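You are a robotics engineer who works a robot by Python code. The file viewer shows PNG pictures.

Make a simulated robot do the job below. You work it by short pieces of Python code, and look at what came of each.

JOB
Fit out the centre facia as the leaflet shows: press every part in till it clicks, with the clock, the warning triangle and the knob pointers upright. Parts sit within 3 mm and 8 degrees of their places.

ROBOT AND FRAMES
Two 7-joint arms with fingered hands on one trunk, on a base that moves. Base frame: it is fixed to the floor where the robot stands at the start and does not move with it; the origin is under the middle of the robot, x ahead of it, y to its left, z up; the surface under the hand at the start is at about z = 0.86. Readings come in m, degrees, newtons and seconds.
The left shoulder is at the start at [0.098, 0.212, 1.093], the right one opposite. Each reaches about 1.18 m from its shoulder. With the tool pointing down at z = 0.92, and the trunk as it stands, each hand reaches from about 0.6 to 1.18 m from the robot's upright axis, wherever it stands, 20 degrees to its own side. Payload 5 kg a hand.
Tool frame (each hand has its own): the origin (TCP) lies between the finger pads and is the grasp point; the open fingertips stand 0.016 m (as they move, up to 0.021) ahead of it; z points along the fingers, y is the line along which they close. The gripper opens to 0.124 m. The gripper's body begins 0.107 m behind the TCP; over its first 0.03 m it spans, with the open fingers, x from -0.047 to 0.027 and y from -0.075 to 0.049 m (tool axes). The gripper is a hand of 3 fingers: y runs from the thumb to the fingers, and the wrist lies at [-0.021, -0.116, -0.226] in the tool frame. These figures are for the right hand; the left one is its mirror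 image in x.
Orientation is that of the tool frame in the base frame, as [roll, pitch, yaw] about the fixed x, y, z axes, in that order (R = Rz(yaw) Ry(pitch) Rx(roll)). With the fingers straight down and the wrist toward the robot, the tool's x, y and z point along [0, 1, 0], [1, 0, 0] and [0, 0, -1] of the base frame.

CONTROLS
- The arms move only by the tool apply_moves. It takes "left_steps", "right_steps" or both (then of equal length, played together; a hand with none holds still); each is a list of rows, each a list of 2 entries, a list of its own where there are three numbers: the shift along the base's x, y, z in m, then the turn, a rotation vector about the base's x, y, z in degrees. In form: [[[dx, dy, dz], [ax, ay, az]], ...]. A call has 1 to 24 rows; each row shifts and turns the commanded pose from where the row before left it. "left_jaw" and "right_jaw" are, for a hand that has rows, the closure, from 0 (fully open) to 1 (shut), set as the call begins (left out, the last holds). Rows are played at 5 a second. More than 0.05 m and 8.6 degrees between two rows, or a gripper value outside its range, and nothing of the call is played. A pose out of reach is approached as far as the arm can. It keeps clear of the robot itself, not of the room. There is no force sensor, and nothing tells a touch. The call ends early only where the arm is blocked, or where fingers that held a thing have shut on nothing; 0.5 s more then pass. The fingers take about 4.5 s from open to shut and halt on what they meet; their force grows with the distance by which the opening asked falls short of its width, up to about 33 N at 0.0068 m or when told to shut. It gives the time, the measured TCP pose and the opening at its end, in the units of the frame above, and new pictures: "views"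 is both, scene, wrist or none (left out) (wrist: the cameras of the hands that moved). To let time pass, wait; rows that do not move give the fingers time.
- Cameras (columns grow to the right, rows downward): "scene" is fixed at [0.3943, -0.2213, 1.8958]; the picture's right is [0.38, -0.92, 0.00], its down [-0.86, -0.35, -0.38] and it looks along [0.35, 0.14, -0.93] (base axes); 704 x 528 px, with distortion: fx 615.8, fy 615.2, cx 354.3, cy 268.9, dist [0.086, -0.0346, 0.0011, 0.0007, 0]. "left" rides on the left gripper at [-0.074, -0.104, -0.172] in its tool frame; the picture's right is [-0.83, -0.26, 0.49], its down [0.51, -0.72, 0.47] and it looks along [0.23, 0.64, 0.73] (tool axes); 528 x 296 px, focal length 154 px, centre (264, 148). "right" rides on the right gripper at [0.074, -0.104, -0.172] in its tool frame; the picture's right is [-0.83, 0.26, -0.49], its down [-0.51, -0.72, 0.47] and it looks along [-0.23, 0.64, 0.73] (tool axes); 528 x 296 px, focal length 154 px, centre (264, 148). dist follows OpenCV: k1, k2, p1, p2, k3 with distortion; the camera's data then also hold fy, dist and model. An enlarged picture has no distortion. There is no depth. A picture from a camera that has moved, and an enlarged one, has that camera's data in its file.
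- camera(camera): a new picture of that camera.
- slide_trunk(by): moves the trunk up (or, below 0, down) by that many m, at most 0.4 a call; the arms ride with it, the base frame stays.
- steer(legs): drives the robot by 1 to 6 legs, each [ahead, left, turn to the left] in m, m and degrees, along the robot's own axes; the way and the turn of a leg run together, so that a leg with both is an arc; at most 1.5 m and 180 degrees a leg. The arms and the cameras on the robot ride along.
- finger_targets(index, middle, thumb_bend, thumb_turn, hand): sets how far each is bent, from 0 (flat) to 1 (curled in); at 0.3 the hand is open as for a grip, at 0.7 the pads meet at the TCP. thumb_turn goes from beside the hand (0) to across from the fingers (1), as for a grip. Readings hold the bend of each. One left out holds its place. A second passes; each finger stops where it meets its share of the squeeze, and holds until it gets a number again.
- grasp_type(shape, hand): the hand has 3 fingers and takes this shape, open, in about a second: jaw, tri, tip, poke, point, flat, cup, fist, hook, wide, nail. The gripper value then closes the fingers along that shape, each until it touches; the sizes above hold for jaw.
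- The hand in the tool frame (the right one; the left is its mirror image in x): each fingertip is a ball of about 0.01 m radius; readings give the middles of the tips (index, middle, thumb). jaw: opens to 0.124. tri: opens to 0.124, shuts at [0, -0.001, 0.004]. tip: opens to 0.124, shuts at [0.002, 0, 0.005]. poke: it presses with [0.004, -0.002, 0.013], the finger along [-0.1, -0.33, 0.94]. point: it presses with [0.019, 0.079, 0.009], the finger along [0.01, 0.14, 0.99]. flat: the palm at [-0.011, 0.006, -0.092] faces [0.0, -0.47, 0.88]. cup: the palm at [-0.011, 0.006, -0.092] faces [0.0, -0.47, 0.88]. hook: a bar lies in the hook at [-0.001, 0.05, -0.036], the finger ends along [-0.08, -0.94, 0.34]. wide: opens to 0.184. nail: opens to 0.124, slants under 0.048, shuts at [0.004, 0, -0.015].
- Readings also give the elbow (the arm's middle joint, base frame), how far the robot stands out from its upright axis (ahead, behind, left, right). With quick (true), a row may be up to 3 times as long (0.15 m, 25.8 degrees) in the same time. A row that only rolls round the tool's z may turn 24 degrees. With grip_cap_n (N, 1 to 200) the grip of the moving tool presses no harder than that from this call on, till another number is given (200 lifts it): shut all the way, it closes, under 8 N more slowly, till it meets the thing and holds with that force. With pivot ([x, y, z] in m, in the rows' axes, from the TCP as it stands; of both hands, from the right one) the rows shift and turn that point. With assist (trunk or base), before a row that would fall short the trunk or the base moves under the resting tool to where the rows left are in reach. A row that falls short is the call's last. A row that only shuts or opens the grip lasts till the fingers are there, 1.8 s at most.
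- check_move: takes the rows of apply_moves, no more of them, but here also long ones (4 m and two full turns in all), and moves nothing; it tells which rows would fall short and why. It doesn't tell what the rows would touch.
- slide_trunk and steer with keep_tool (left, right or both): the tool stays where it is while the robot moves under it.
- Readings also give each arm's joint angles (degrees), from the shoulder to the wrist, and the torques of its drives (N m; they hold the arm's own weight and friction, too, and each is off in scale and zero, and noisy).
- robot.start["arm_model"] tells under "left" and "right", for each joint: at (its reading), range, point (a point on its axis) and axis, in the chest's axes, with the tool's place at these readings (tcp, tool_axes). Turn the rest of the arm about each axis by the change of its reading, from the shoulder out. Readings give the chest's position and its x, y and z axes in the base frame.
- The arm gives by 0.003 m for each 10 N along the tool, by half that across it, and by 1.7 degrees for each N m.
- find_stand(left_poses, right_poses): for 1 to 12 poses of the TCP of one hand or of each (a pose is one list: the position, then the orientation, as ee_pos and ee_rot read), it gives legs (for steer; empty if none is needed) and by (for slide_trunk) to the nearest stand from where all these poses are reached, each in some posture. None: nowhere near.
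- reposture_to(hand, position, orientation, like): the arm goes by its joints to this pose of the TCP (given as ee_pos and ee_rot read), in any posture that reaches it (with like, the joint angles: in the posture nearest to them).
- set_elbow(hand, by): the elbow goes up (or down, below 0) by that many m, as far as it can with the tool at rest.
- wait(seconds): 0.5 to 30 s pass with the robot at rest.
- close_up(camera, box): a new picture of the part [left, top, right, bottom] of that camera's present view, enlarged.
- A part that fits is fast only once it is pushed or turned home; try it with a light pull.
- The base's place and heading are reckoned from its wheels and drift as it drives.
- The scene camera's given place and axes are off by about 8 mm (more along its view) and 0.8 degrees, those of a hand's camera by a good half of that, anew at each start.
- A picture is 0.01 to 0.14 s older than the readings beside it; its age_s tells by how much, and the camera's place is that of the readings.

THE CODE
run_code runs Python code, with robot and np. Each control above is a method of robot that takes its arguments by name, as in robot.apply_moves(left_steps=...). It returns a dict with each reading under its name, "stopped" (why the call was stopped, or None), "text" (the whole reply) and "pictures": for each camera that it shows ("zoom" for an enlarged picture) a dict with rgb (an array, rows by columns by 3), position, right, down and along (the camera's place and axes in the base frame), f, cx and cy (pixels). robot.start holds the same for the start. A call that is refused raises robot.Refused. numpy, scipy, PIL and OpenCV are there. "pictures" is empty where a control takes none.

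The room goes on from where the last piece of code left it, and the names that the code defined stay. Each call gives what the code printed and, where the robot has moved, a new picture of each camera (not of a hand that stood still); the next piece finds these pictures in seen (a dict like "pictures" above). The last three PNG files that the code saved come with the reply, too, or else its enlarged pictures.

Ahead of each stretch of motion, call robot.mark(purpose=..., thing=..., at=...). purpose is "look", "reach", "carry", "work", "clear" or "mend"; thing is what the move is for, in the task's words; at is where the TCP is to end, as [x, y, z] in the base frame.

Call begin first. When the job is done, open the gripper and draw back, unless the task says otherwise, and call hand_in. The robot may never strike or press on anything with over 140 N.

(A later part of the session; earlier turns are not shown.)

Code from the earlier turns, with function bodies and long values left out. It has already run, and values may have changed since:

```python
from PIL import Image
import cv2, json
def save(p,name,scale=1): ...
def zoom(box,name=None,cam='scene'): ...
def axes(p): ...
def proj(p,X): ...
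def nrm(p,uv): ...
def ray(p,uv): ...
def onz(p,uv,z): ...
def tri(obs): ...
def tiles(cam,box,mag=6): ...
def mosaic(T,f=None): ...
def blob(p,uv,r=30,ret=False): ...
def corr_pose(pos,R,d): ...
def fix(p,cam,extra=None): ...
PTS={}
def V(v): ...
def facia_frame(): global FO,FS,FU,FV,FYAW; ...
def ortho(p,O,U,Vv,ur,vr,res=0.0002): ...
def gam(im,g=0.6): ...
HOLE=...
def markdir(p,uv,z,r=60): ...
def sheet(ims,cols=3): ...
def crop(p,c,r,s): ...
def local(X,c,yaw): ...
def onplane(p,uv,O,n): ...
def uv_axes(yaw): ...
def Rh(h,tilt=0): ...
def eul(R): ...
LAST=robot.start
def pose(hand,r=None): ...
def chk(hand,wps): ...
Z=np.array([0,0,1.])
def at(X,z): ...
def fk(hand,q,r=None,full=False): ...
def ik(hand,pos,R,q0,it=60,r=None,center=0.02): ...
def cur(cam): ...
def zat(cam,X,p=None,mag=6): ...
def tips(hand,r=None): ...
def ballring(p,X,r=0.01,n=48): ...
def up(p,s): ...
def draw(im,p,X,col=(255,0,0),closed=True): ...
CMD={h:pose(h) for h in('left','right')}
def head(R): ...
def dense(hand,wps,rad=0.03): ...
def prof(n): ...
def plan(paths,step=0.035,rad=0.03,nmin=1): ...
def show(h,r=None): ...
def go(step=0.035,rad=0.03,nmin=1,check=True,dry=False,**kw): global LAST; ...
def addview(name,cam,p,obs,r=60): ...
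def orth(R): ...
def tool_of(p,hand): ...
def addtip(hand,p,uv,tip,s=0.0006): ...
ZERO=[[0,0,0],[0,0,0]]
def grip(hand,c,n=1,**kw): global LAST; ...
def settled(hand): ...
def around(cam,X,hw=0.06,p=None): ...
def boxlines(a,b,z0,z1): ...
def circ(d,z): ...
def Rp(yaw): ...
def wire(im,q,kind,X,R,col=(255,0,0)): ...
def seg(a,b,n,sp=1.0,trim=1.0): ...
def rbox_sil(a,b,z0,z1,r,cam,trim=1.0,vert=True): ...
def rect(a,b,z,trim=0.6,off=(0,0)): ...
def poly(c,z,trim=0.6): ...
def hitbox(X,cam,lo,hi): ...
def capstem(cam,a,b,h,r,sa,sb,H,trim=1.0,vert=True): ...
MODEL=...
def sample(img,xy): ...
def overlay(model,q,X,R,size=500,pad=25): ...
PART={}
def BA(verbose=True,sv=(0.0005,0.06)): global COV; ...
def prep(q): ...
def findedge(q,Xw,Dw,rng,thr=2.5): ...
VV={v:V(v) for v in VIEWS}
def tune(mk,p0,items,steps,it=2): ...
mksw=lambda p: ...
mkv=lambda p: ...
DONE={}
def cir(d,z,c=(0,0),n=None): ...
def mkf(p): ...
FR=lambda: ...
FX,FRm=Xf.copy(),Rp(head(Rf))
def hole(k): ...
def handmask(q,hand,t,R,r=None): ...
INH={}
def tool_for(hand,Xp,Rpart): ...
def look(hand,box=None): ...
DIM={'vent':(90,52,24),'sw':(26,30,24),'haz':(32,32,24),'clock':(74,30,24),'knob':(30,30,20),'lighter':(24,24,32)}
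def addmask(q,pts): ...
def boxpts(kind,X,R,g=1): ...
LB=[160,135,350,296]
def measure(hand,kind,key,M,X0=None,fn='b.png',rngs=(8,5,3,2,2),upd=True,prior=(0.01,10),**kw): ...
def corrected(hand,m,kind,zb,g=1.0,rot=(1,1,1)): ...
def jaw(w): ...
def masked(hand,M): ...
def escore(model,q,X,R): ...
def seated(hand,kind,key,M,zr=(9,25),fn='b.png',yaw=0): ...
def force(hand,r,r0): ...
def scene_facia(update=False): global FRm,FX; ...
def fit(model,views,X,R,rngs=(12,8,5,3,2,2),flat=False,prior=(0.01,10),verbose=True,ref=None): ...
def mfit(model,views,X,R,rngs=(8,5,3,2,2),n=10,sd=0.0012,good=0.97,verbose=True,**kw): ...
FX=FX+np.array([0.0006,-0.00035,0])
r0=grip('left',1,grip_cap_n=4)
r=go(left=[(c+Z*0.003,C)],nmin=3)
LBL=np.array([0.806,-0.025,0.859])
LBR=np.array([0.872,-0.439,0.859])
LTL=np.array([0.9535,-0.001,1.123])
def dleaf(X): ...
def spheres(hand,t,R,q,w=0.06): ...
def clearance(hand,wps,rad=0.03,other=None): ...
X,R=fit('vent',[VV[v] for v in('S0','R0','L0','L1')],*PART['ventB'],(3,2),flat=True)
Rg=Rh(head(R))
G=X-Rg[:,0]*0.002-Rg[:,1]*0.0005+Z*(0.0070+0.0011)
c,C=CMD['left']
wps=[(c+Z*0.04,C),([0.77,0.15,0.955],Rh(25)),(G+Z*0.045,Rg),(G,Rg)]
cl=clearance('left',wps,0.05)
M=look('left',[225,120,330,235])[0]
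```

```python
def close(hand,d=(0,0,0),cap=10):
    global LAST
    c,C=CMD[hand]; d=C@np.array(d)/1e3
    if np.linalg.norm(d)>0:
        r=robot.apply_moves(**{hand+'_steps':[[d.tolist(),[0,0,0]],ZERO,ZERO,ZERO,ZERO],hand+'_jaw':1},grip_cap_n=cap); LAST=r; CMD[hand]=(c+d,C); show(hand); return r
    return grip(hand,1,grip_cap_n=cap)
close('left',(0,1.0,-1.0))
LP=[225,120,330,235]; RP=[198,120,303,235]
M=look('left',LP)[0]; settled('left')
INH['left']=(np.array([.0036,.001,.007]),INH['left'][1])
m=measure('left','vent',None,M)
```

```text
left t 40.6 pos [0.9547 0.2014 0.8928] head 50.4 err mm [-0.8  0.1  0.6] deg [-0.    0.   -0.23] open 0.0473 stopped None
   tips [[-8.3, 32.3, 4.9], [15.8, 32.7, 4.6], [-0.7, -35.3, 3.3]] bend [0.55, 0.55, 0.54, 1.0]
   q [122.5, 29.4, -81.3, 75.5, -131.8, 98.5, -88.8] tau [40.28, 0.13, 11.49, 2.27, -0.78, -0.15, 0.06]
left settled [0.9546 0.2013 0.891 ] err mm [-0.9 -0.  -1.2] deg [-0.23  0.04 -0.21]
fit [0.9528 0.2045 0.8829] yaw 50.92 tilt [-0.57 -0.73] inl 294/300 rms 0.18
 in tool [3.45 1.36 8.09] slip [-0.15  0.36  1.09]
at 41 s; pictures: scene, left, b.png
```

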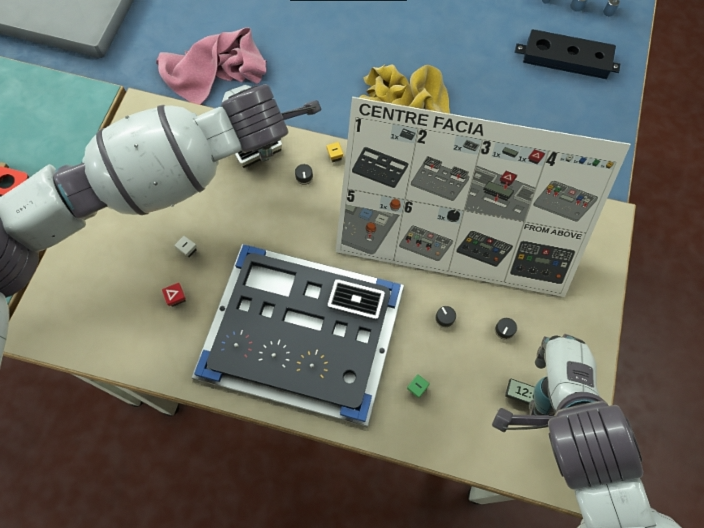

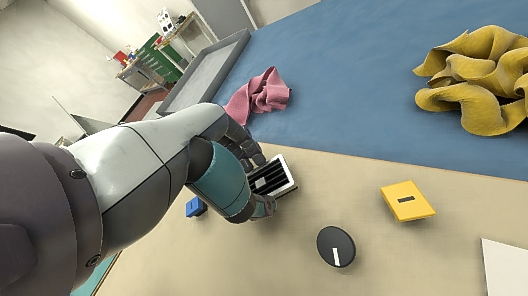

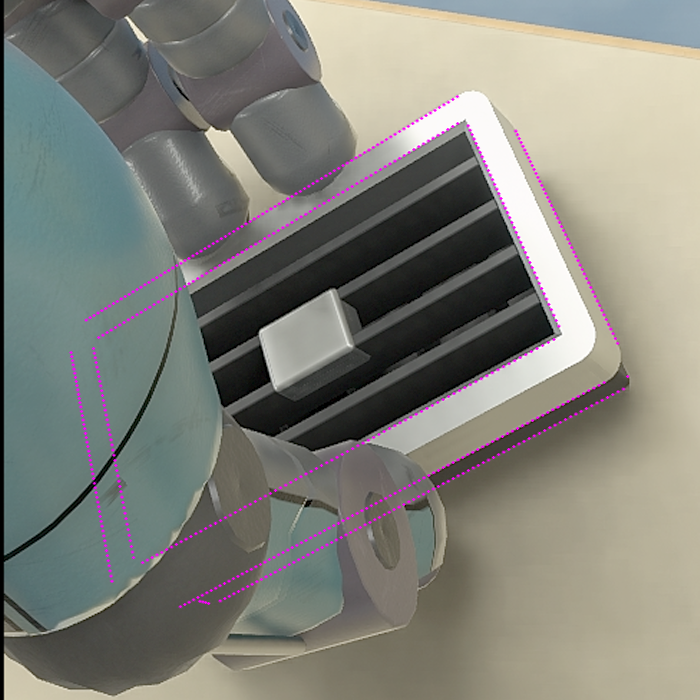

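```python
c,C=CMD['left']
tp,tR=tool_for('left',hole('ventL')+Z*0.031,FRm)
robot.mark(purpose='carry',thing='second air vent',at=tp.tolist())
go(left=[(c+Z*0.008,C)],nmin=2)
M=look('left',LP)[0]; settled('left'); m=measure('left','vent',None,M)
```

```text
left t 41.5 pos [0.954  0.2001 0.9012] head 50.5 err mm [-1.5 -1.2  1. ] deg [-0.06 -0.08 -0.13] open 0.0452 stopped None
   tips [[-8.8, 31.6, 4.3], [15.2, 32.0, 4.0], [0.2, -34.7, 4.1]] bend [0.56, 0.56, 0.56, 1.0]
   q [123.0, 29.2, -81.1, 75.3, -131.5, 98.9, -89.1] tau [40.13, 1.63, 11.37, 2.35, -0.79, -0.07, 0.05]
left settled [0.9543 0.2004 0.8993] err mm [-1.2 -0.9 -0.9] deg [-0.16  0.02 -0.15]
fit [0.9523 0.2031 0.8906] yaw 50.78 tilt [-0.96 -1.47] inl 297/303 rms 0.16
 in tool [3.29 0.75 8.73] slip [-0.16 -0.61  0.64]
at 41 s; pictures: scene, left, b.png
```

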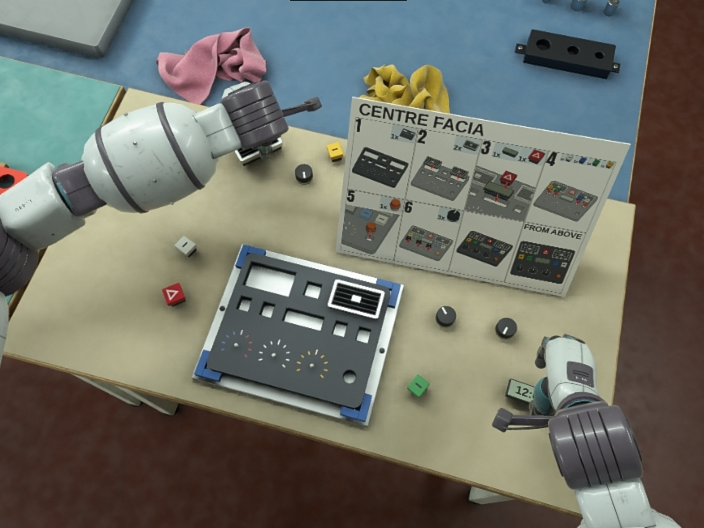

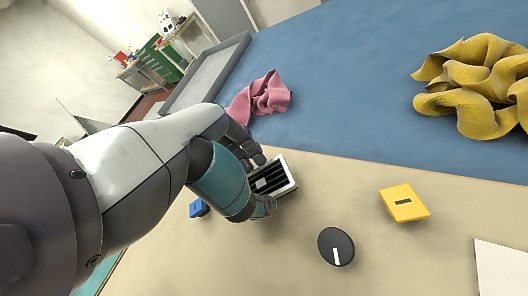

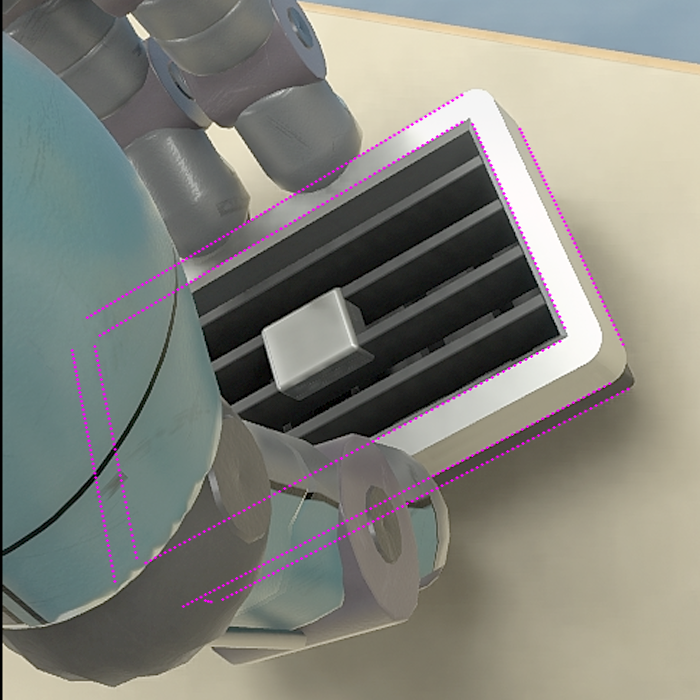

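```python
LAST=robot.wait(seconds=1.0); show('left')
M=look('left',LP)[0]; m=measure('left','vent',None,M)
```

```text
left t 42.5 pos [0.9541 0.2002 0.901 ] head 50.5 err mm [-1.4 -1.1  0.8] deg [ 0.   -0.   -0.13] open 0.0452 stopped None
   tips [[-8.8, 31.6, 4.3], [15.2, 32.0, 4.0], [0.2, -34.7, 4.1]] bend [0.56, 0.56, 0.56, 1.0]
   q [123.0, 29.2, -81.1, 75.3, -131.5, 98.9, -89.1] tau [41.04, 1.05, 10.84, 3.06, -0.79, -0.24, -0.05]
fit [0.9523 0.2032 0.8903] yaw 50.77 tilt [-0.94 -1.47] inl 297/302 rms 0.16
 in tool [3.29 0.75 8.73] slip [-0. -0. -0.]
at 42 s; pictures: scene, b.png
```

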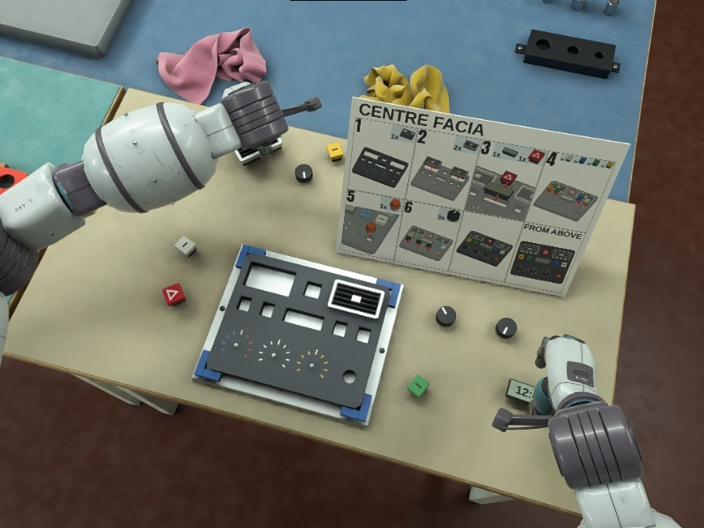

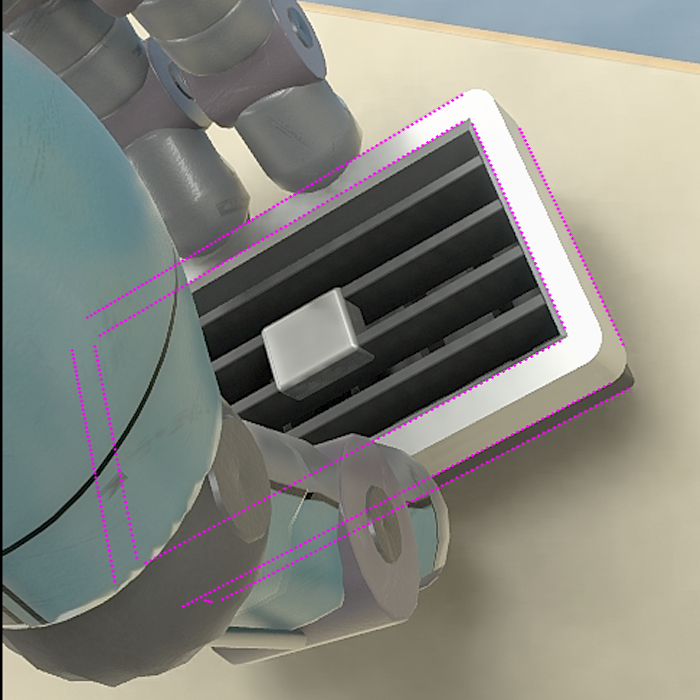

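```python
c,C=CMD['left']
tp,tR=tool_for('left',hole('ventL')+Z*0.031,FRm)
wps=[(c+Z*0.045,C),([0.78,0.15,0.95],Rh(22)),(tp+Z*0.022,tR),(tp,tR)]
cl=clearance('left',wps,0.04); assert cl[0]>0.025
robot.mark(purpose='carry',thing='second air vent',at=tp.tolist())
go(left=wps,rad=0.04,step=0.028)
M=look('left',LB)[0]; settled('left'); m=measure('left','vent_cap','ventL',M)
```

```text
clearance leaflet (np.float64(0.04), 9, 41) other arm (np.float64(0.268), (9, 9), 578) end q [ 132.   41.  -89.  120. -118.   88.  -95.] e 0.0000
left t 45.9 pos [0.7021 0.0585 0.9269] head 5.6 err mm [-2.3  0.1  1.6] deg [-0.03  0.11 -0.12] open 0.0454 stopped None
   tips [[-8.8, 31.6, 4.3], [15.2, 32.0, 4.0], [0.2, -34.7, 4.1]] bend [0.56, 0.56, 0.56, 1.0]
   q [121.4, 40.0, -76.6, 120.6, -122.6, 96.4, -99.2] tau [30.8, 1.27, 11.62, 1.12, -0.77, -0.36, 0.18]
left settled [0.7032 0.0594 0.9246] err mm [-1.2  1.  -0.7] deg [-0.08  0.25 -0.17]
fit [0.7032 0.0626 0.9161] yaw 5.86 tilt [0.47 0.01] inl 237/259 rms 0.19
 in tool [3.23 0.61 8.5 ] slip [-0.06 -0.14 -0.23]
fit [ 0.5794 -0.0025  0.885 ] yaw 6.05 tilt [0.14 0.07] inl 807/830 rms 0.17
 hole seen - model mm [ 0.62  1.41 -0.96]
 REL top [ 0.35 -2.12 31.47] bottom [ 0.31 -2.26  6.47] rot [-0.32  0.09 -0.18]
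at 46 s; pictures: scene, left, b.png
```

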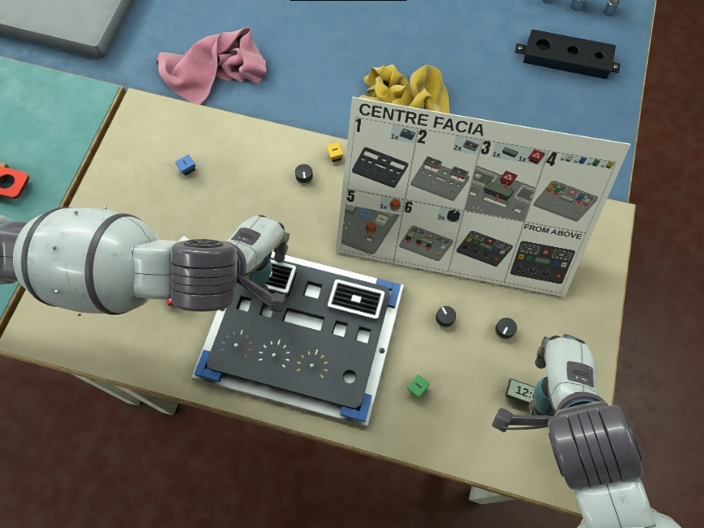

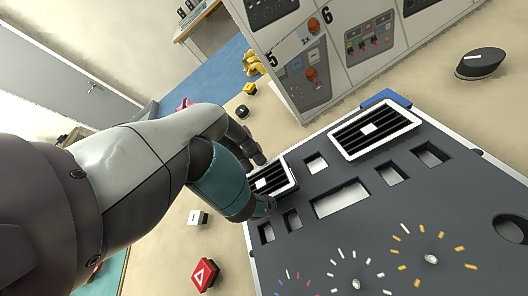

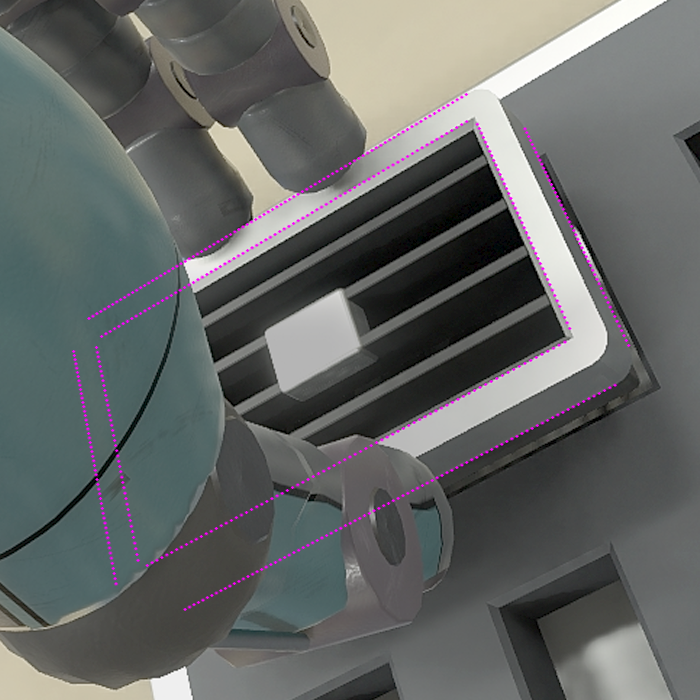

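```python
def fbox(hand,key,p=None,rad=0.10):
    p=p or cur(hand); q=fix(p,hand); g=np.array([[u,v,0] for u in np.linspace(-107,163,28) for v in np.linspace(-48,172,23)])
    g=g[np.linalg.norm(g[:,:2]-HOLE[key],axis=1)<rad*1e3]; P=FX+g@FRm.T/1e3; P=P[(P-q['position'])@q['along']>0.05]; u=proj(q,P)
    u=u[(u[:,0]>0)&(u[:,0]<528)&(u[:,1]>0)&(u[:,1]<296)]; b=LP if hand=='left' else RP
    return [min(u[:,0].min()-4,b[0]),min(u[:,1].min()-4,135),max(u[:,0].max()+4,b[2]),max(u[:,1].max()+4,b[3])]
def lookat(hand,key,rad=0.11):
    p,t,R=settled(hand); return mosaic(tiles(hand,fbox(hand,key,p,rad)))
tp,tR=corrected('left',m,'vent',1.5,0.6)
robot.mark(purpose='carry',thing='second air vent',at=(tp-Z*.0155).tolist())
r0=go(left=[(tp,tR)],nmin=2)
M=lookat('left','ventL'); m=measure('left','vent_cap','ventL',M)
```

```text
left t 46.9 pos [0.704  0.0604 0.9214] head 5.6 err mm [-1.6  1.6  1.1] deg [ 0.24 -0.07 -0.23] open 0.0454 stopped None
   tips [[-8.8, 31.6, 4.3], [15.2, 32.0, 4.0], [0.2, -34.7, 4.1]] bend [0.56, 0.56, 0.56, 1.0]
   q [121.1, 40.1, -77.0, 120.8, -123.6, 96.0, -99.1] tau [31.5, 1.83, 11.31, 0.75, -0.8, -0.25, 0.18]
left settled [0.7046 0.0594 0.9201] err mm [-1.1  0.7 -0.2] deg [ 0.09 -0.08 -0.32]
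fit [0.7046 0.0626 0.9116] yaw 5.83 tilt [-0.08 -0.04] inl 242/259 rms 0.17
 in tool [3.19 0.57 8.45] slip [-0.04 -0.04 -0.05]
fit [ 0.579  -0.0029  0.8854] yaw 5.98 tilt [0.09 0.07] inl 741/752 rms 0.15
 hole seen - model mm [ 0.35  0.85 -0.38]
 REL top [-0.05 -0.35 26.48] bottom [-0.09 -0.27  1.48] rot [ 0.19  0.09 -0.15]
at 47 s; pictures: scene, left, b.png
```

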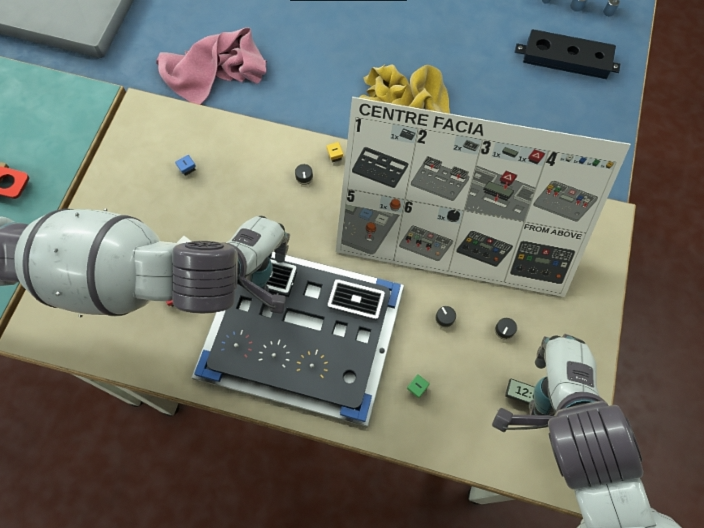

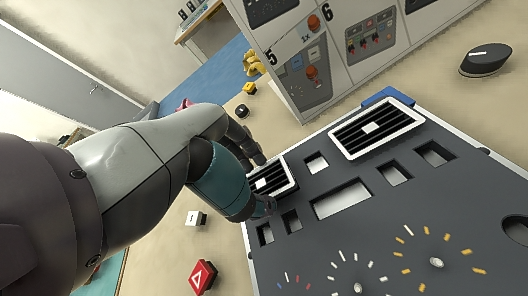

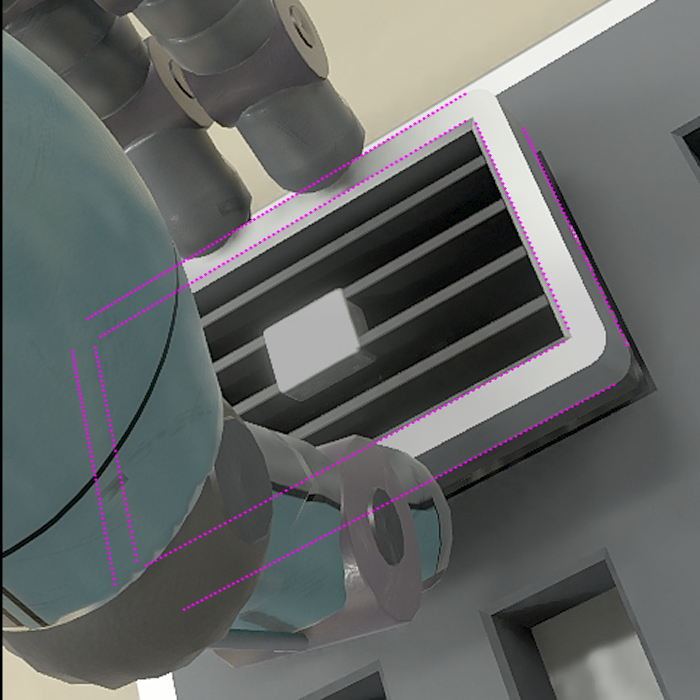

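```python
tp,tR=corrected('left',m,'vent',-14,0.5,(0,0,0))
robot.mark(purpose='work',thing='second air vent',at=tp.tolist())
r=go(left=[(tp-Z*0.011,tR)],step=0.004,check=False); force('left',r,r0)
M=lookat('left','ventL'); m=measure('left','vent_cap','ventL',M)
```

```text
left t 48.8 pos [0.7039 0.0591 0.904 ] head 5.7 err mm [-1.9  0.3 10.2] deg [-0.08 -0.8  -0.13] open 0.0463 stopped None
   tips [[-9.4, 31.4, 4.6], [15.2, 32.0, 4.0], [0.2, -34.7, 4.1]] bend [0.56, 0.56, 0.55, 1.0]
   q [119.6, 40.3, -77.9, 121.1, -125.8, 94.9, -98.4] tau [20.52, 1.41, 4.43, 1.6, 0.78, -0.1, -0.21]
   force on world N [ -0.2  -1.3 -15.3]
left settled [0.7049 0.0589 0.9038] err mm [-0.8  0.2 10. ] deg [-0.14 -0.67 -0.01]
fit [0.7048 0.0623 0.897 ] yaw 6.19 tilt [-0.41 -0.1 ] inl 223/227 rms 0.15
 in tool [3.46 0.3  6.78] slip [ 0.27 -0.27 -1.67]
fit [ 0.5792 -0.0035  0.8861] yaw 6.16 tilt [0.08 0.11] inl 743/750 rms 0.16
 hole seen - model mm [0.26 0.63 0.22]
 REL top [ 0.02 -0.07 11.27] bottom [ -0.05   0.15 -13.73] rot [0.5  0.15 0.03]
at 49 s; pictures: scene, left, b.png
```

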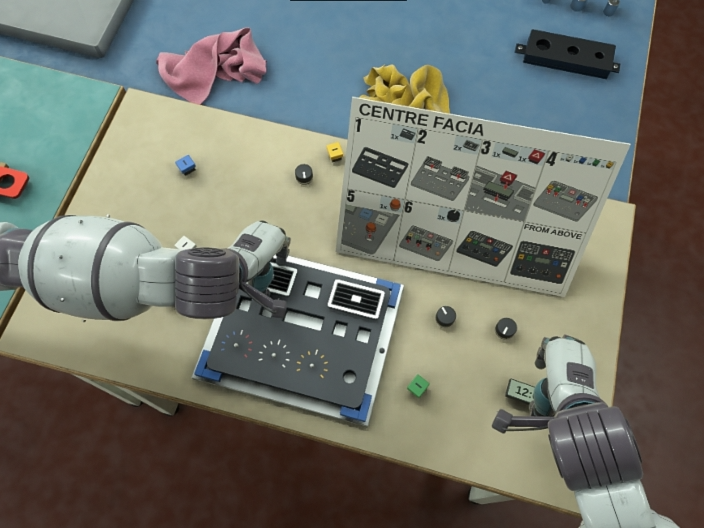

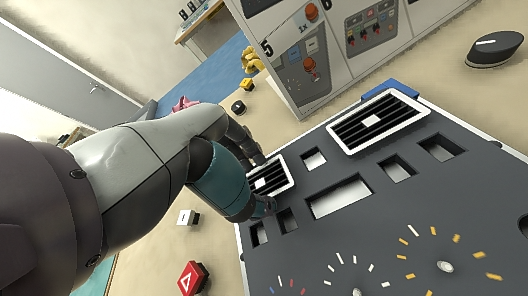

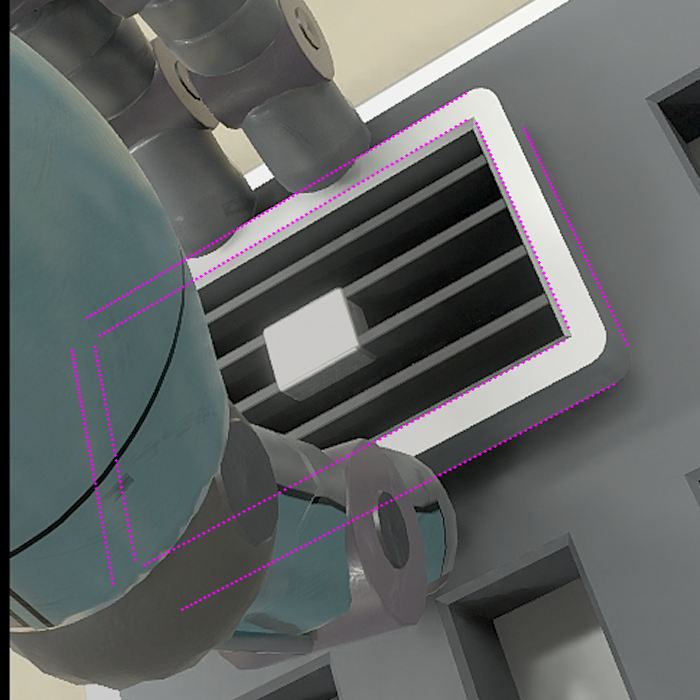

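```python
robot.mark(purpose='work',thing='second air vent',at=(tp+Z*.002).tolist())
r=go(left=[(tp+Z*0.002,tR)],step=0.004,check=False,grip_cap_n=4); force('left',r,r0)
M=lookat('left','ventL'); s=seated('left','vent_cap','ventL',M); t,R=tool_of(M,'left'); print('in tool',R.T@(s['X']-t)*1e3)
```

```text
left t 50.1 pos [0.7026 0.0586 0.9066] head 5.7 err mm [-3.2 -0.2 -0.2] deg [ 0.24 -0.07 -0.13] open 0.0466 stopped None
   tips [[-9.5, 32.1, 4.8], [16.7, 32.6, 5.3], [0.7, -36.0, 4.1]] bend [0.55, 0.55, 0.55, 1.0]
   q [120.0, 40.1, -77.6, 121.0, -124.9, 95.4, -98.6] tau [31.16, 0.62, 12.91, 1.37, -0.54, -0.53, 0.02]
   force on world N [-1.5 -1.1  1.5]
left settled [0.705  0.0592 0.9061] err mm [-0.8  0.5 -0.8] deg [ 0.15  0.06 -0.13]
fit [ 0.5792 -0.003   0.8864] yaw 6.12 tilt [0.2  0.02] inl 749/759 rms 0.16
fit [0.7049 0.0627 0.8973] yaw 6.15 tilt [-0.27 -0.17] inl 228/232 rms 0.16
 SEATED ventL scan z 11.25 top [ 0.03 -0.09 11.32] rot [0.49 0.14 0.03]
in tool [3.4909 0.4982 8.8022]
at 50 s; pictures: scene, b.png
```

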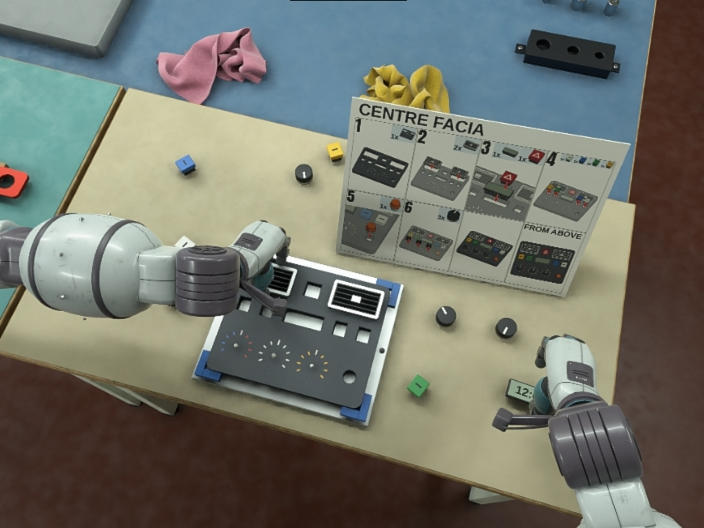

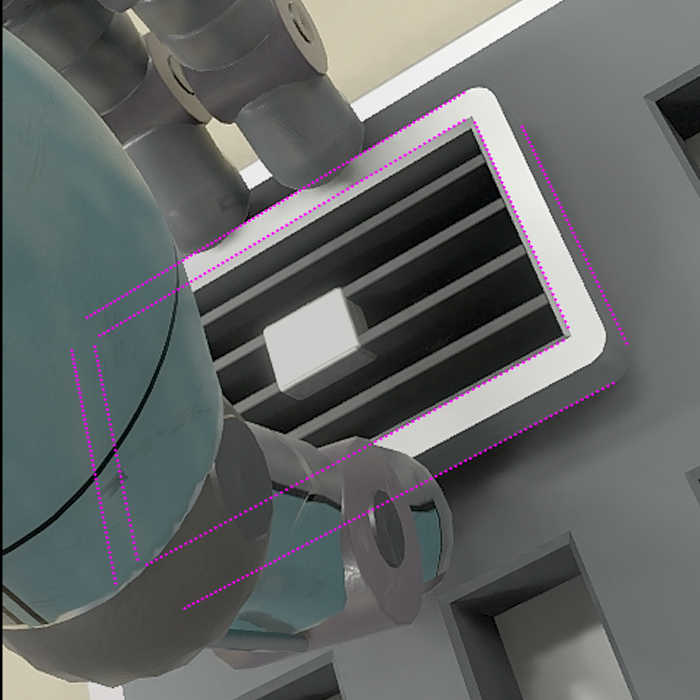

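```python
r=go(left=[(tp+Z*0.004,tR)],nmin=2,check=False); force('left',r,r0)
M=lookat('left','ventL'); s=seated('left','vent_cap','ventL',M,fn=None); t,R=tool_of(M,'left'); print('in tool',R.T@(s['X']-t)*1e3)
ims=[]
for v,X,yaw in(('S0',PTS['haz'],-43.7),('L0',PTS['haz'],-43.7),('S0',(PTS['c_dot1']+PTS['c_dot2'])/2,1.5),('R1',(PTS['c_dot1']+PTS['c_dot2'])/2,1.5)):
    U,W=uv_axes(yaw); im=gam(ortho(VV[v],X,U,W,(-.04,.04),(-.025,.025),0.0001)).copy()
    cv2.line(im,(400,0),(400,500),(0,255,0),1);cv2.line(im,(0,250),(800,250),(0,255,0),1); ims.append(im); print(X)
Image.fromarray(sheet(ims,2)).save('a.png')
```

```text
left t 51.0 pos [0.7046 0.0593 0.9104] head 5.7 err mm [-1.2  0.5  1.6] deg [ 0.26 -0.27 -0.13] open 0.0443 stopped None
   tips [[-8.9, 30.2, 4.5], [16.7, 29.7, 4.3], [0.0, -31.0, 2.3]] bend [0.57, 0.57, 0.55, 1.0]
   q [120.2, 40.1, -77.4, 121.0, -124.6, 95.6, -98.8] tau [30.89, 1.08, 10.73, 1.75, -0.52, -0.15, 0.06]
   force on world N [-1.5 -0.1 -0.3]
left settled [0.7051 0.0594 0.9093] err mm [-0.7  0.7  0.4] deg [ 0.06 -0.06 -0.23]
fit [ 0.5789 -0.0027  0.8854] yaw 6.10 tilt [0.14 0.1 ] inl 775/785 rms 0.16
fit [0.7046 0.063  0.8964] yaw 6.13 tilt [-0.3  -0.19] inl 220/229 rms 0.16
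 SEATED ventL scan z 11.25 top [ 0.03 -0.11 11.41] rot [0.47 0.25 0.03]
in tool [ 3.694   0.2174 12.8537]
[0.6167 0.2104 0.8836]
[0.6167 0.2104 0.8836]
[ 0.6735 -0.4233  0.883 ]
[ 0.6735 -0.4233  0.883 ]
at 51 s; pictures: scene, left, a.png
```

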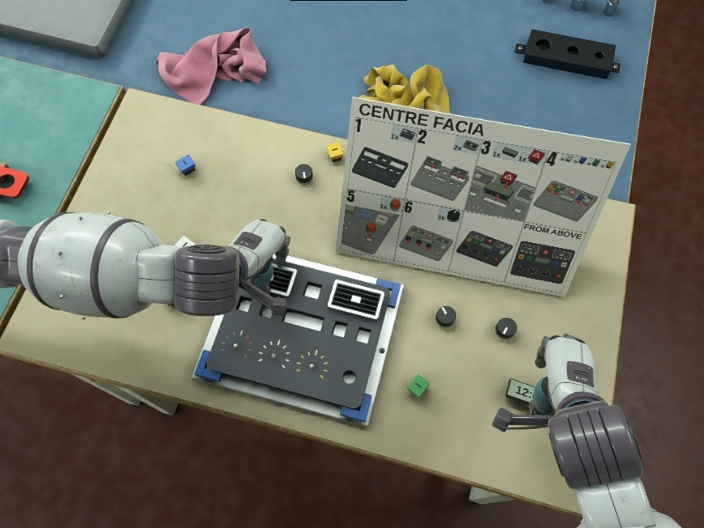

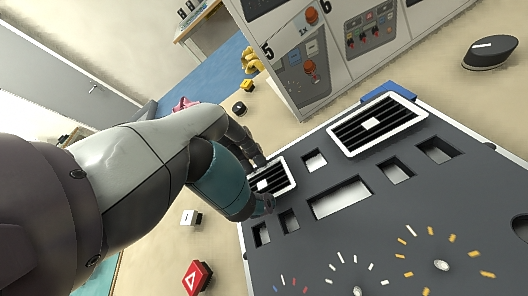

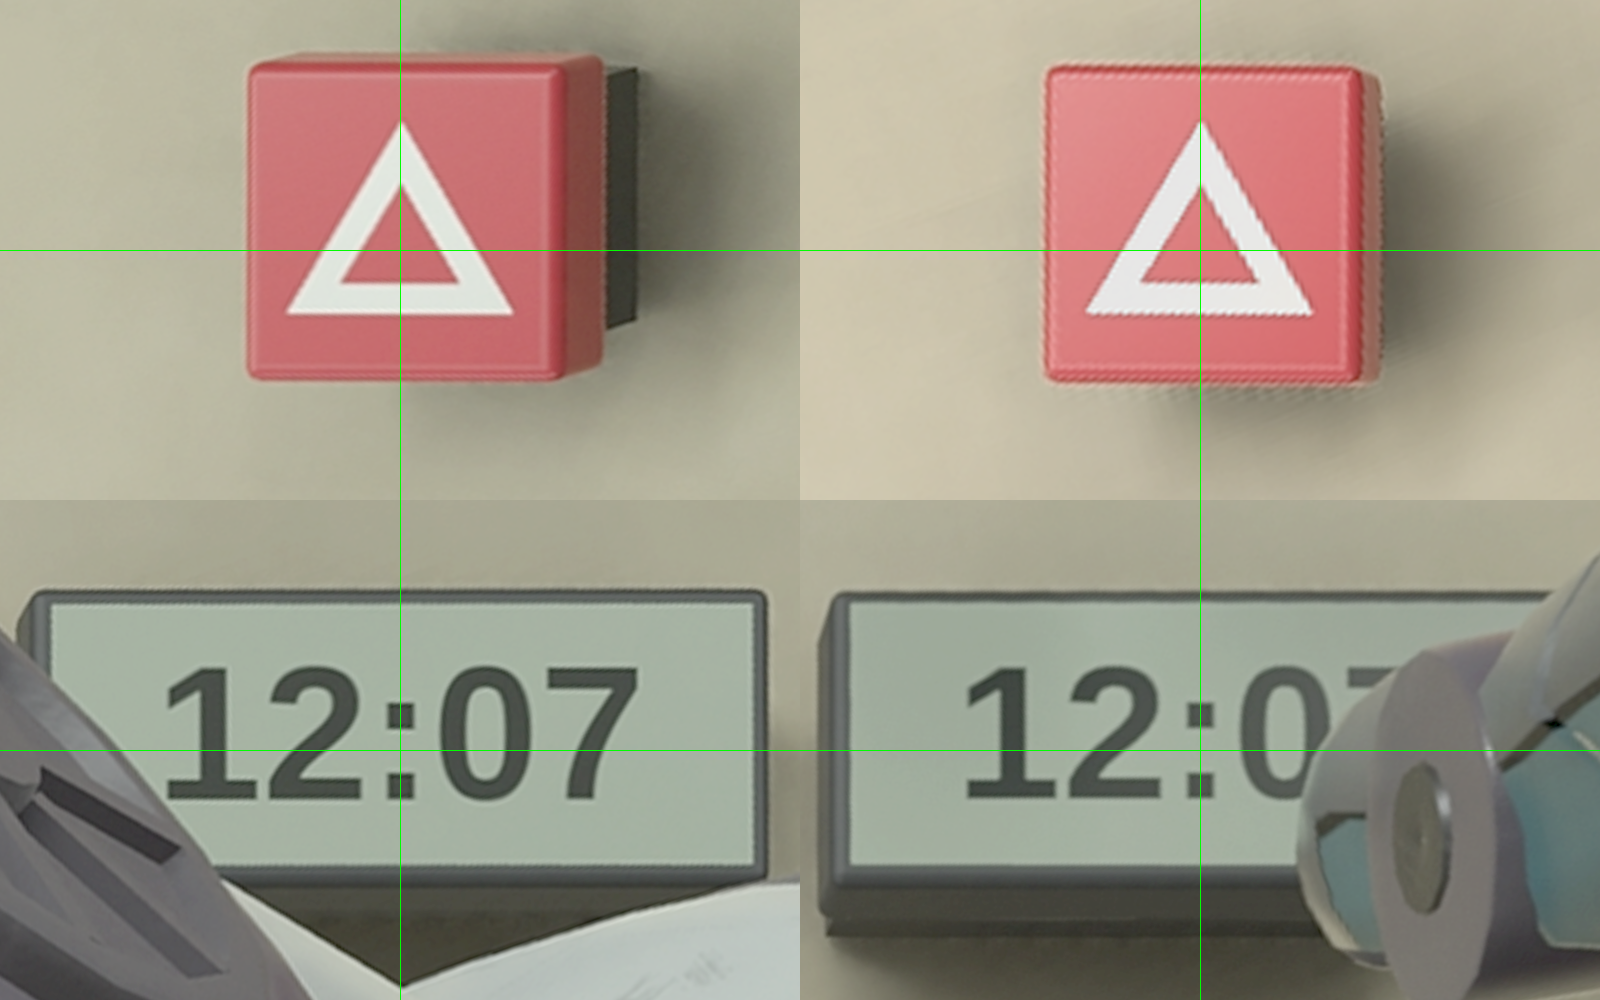

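```python
DONE['ventL']='vent'
def tri3(r,v0,z): return poly([(0,v0+r),(-r*.866,v0-r/2),(r*.866,v0-r/2)],z,1.2)
mkh=lambda p,stem=True:(lambda cam:(capstem(cam,p[0],p[0],p[1],p[2],p[3],p[3],24) if stem else rbox_sil(p[0],p[0],0,-p[1],p[2],cam))+tri3(p[4],p[6],p[7])+tri3(p[5],p[6],p[8]))
def clockmarks(p):
    z=p[6]; return rect(p[4],p[5],z,1)+rect(2.7,2.7,z,.5,(0.05,1.9))+rect(2.7,2.7,z,.5,(0.05,-5.2))+seg((-23,p[7],z),(-14.5,p[7],z),0)+seg((-13,p[7],z),(-4,p[7],z),0)+seg((14.5,p[8],z),(23.5,p[8],z),0)+seg((p[9],-4.5,z),(p[9],6.5,z),0)
mkc=lambda p,stem=True:(lambda cam:(capstem(cam,p[0],p[1],p[2],p[3],68,24,24) if stem else rbox_sil(p[0],p[1],0,-p[2],p[3],cam))+clockmarks(p))
Xh=at(PTS['haz']+uv_axes(-43.7)[1]*.0028,0.8827); Xc=at((PTS['c_dot1']+PTS['c_dot2'])/2+uv_axes(1.5)[1]*.0016,0.8827)
ph=tune(mkh,[32,10.2,1.3,26,13,6.6,-2.8,.6,.8],[([VV[v] for v in('S0','L0','R0')],Xh,Rp(-43.7))],[.05,.1,.1,.05,.1,.1,.05,.1,.1],3)
pc=tune(mkc,[74,30,10.2,1.3,70.2,26.2,.3,-6.5,6.6,-17.6],[([VV[v] for v in('S0','S1','R1')],Xc,Rp(1.5))],[.05,.05,.1,.1,.05,.05,.1,.05,.05,.05],3)
MODEL['haz']=mkh(ph);MODEL['haz_cap']=mkh(ph,False);MODEL['clock']=mkc(pc);MODEL['clock_cap']=mkc(pc,False);DIM['haz_cap']=DIM['haz'];DIM['clock_cap']=DIM['clock']
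PART['haz']=fit('haz',[VV[v] for v in('S0','L0','R0')],Xh,Rp(-43.7),(3,2),flat=True)
PART['clock']=fit('clock',[VV[v] for v in('S0','S1','R1')],Xc,Rp(1.5),(3,2),flat=True)
print('mono',(fit('clock',[VV['R1']],*PART['clock'],(3,2))[0]-PART['clock'][0])*1e3)
def grasp_pose(hand,k,dh=0,zt=7.2,xt=3.6,yt=0.0):
    X,R=PART[k]; Rg=Rh(head(R)+dh); s=1 if hand=='left' else -1
    return X-Rg[:,0]*s*xt/1e3-Rg[:,1]*yt/1e3+Z*(zt+1.1)/1e3,Rg
GL,RL=grasp_pose('left','haz'); GR,RR=grasp_pose('right','clock',xt=2.5)
c,C=CMD['left']
wl=[(c+Z*0.03,C),(GL+Z*0.04,RL),(GL,RL)]
clearance('left',wl)
robot.mark(purpose='reach',thing='warning triangle button (left hand), clock (right hand)',at=GL.tolist())
go(left=wl,right=[(GR,RR)],left_jaw=jaw(0.048),right_jaw=jaw(0.044))
for h,k in(('left','haz'),('right','clock')):
    settled(h); INH[h]=(np.zeros(3),np.eye(3)); M=look(h,LP if h=='left' else RP)[0]; measure(h,k,None,M,X0=PART[k],fn=h+'.png')
```

```text
[32.1 10.4  1.1 25.9 13.1  6.8 -2.7  0.6  0.6] 1.1669762144569473
[32.05 10.4   1.   26.   13.    6.9  -2.6   0.6   0.6 ] 0.9447273581896493
[32.   10.4   0.9  26.   13.    6.9  -2.55  0.6   0.6 ] 0.8922295673498122
[ 74.1   30.    10.4    1.3   70.1   26.1    0.4   -6.55   6.65 -17.55] 1.4837254420967148
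[ 74.15  30.05  10.5    1.3   70.1   26.05   0.4   -6.55   6.7  -17.5 ] 1.4389599331444791
[ 74.15  30.05  10.7    1.3   70.1   26.05   0.4   -6.5    6.7  -17.5 ] 1.433816170098715
fit [0.6186 0.2086 0.883 ] yaw -43.91 tilt [ 0. -0.] inl 673/699 rms 0.25
fit [ 0.675  -0.4234  0.8829] yaw 1.54 tilt [0. 0.] inl 949/1038 rms 0.21
fit [ 0.6749 -0.4233  0.8831] yaw 1.41 tilt [0.07 0.3 ] inl 373/390 rms 0.21
mono [-0.1126  0.0577  0.261 ]
clearance leaflet (np.float64(0.09), 0, 0) other arm (np.float64(0.27), (9, 9), 20) end q [ 118.   71.  -78.  129.  -99.   59. -164.] e 0.0000
left t 54.0 pos [0.6133 0.2075 0.8928] head -43.9 err mm [-2.8  1.5  1.5] deg [-0.21  0.07  0.01] open 0.0472 stopped None
   tips [[-9.7, 34.0, 4.8], [16.2, 33.7, 5.0], [-0.1, -34.6, 3.2]] bend [0.54, 0.54, 0.56, 1.0]
   q [111.1, 71.3, -70.2, 129.8, -99.0, 61.5, -164.5] tau [21.94, 4.87, 11.04, 0.77, -0.02, -0.79, 0.16]
right t 54.0 pos [ 0.6757 -0.4201  0.8892] head 1.6 err mm [ 0.8  0.8 -2. ] deg [ 0.01 -0.3   0.06] open 0.0449 stopped None
   tips [[8.0, 32.5, 4.7], [-14.6, 31.6, 5.5], [0.2, -33.0, 4.1]] bend [0.56, 0.56, 0.56, 1.0]
   q [89.0, 81.6, -47.7, 120.8, -113.8, 67.4, -141.3] tau [17.3, 25.22, 18.15, -0.66, -0.81, -0.91, 0.37]
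left settled [0.6127 0.2078 0.892 ] err mm [-3.4  1.8  0.7] deg [-0.16  0.15 -0.04]
fit [0.6188 0.2081 0.8833] yaw -43.84 tilt [ 0.09 -0.17] inl 226/237 rms 0.21
 in tool [4.43 4.16 8.73] slip [4.43 4.16 8.73]
right settled [ 0.6762 -0.4202  0.8891] err mm [ 1.2  0.7 -2. ] deg [-0.02 -0.23  0.19]
fit [ 0.6761 -0.4237  0.8826] yaw 1.52 tilt [0.08 0.26] inl 296/304 rms 0.23
 in tool [-3.51 -0.24  6.52] slip [-3.51 -0.24  6.52]
at 54 s; pictures: scene, right, left, left.png, right.png
```

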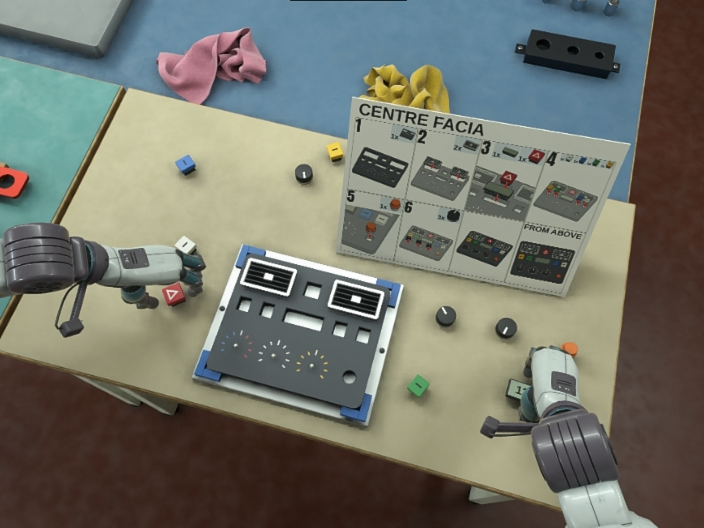

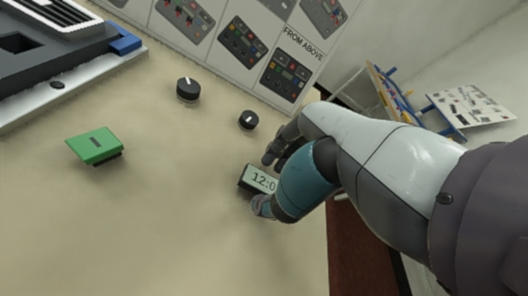

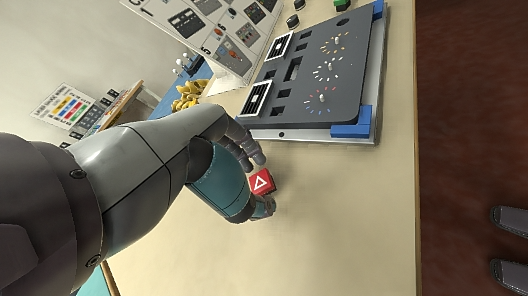

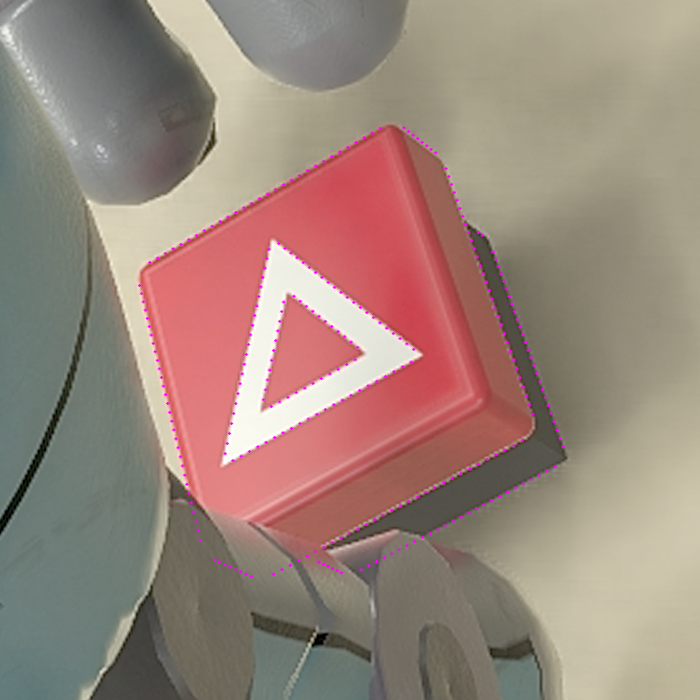

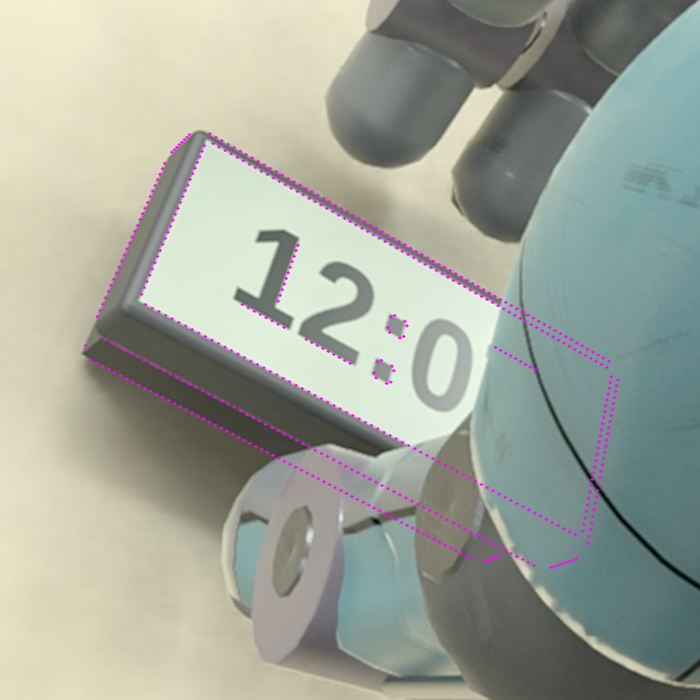

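```python
def nudge(n=5,cap=None,**kw):
    global LAST
    a={}
    for h in('left','right'):
        if h in kw:
            c,C=CMD[h]; d=C@np.array(kw[h])/1e3; a[h+'_steps']=[[d.tolist(),[0,0,0]]]+[ZERO]*(n-1); CMD[h]=(c+d,C)
        if h+'_jaw' in kw: a[h+'_jaw']=kw[h+'_jaw']
    if cap: a['grip_cap_n']=cap
    LAST=robot.apply_moves(**a)
    for h in('left','right'):
        if h in kw: show(h)
    return LAST
def inhand(h,kind,k=None,**kw):
    settled(h); M=look(h,LP if h=='left' else RP)[0]; return measure(h,kind,None,M,X0=PART[k] if k else None,fn=h+'.png',**kw)
robot.mark(purpose='reach',thing='clock',at=GR.tolist())
nudge(left=(0.4,2.7,1.0),right=(0,0,-0.6),right_jaw=1,cap=10)
inhand('left','haz','haz'); m=inhand('right','clock','clock')
```

```text
left t 55.5 pos [0.6157 0.2059 0.8906] head -43.9 err mm [-2.7  1.5  0.3] deg [-0.21  0.07  0.01] open 0.0472 stopped None
   tips [[-9.7, 34.0, 4.8], [16.2, 33.7, 5.0], [-0.1, -34.6, 3.2]] bend [0.54, 0.54, 0.56, 1.0]
   q [111.0, 70.9, -70.3, 129.4, -99.2, 61.5, -164.5] tau [21.65, 5.51, 10.93, 1.26, 0.09, -0.84, 0.05]
right t 55.5 pos [ 0.6757 -0.4195  0.8896] head 1.6 err mm [ 0.8  1.4 -2.2] deg [ 0.11 -0.3   0.06] open 0.0272 stopped None
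   tips [[9.0, 22.0, 4.8], [-16.1, 23.5, 3.9], [-0.2, -23.8, 2.5]] bend [0.62, 0.62, 0.61, 1.0]
   q [89.0, 81.6, -47.7, 120.8, -113.7, 67.5, -141.3] tau [17.24, 25.28, 17.9, -0.29, -0.8, -0.8, 0.4]
left settled [0.6154 0.2064 0.8897] err mm [-2.9  2.  -0.6] deg [-0.04  0.09  0.03]
fit [0.6184 0.2079 0.8824] yaw -43.80 tilt [ 0.03 -0.27] inl 221/230 rms 0.21
 in tool [3.1  1.11 7.33] slip [-1.33 -3.05 -1.4 ]
right settled [ 0.6754 -0.4204  0.8896] err mm [ 0.5  0.5 -2.2] deg [-0.02 -0.16  0.13]
fit [ 0.678  -0.4237  0.8827] yaw 2.49 tilt [ 0.75 -0.03] inl 269/277 rms 0.31
 in tool [-3.41  2.53  6.93] slip [0.11 2.77 0.42]
at 56 s; pictures: scene, right, left, left.png, right.png
```

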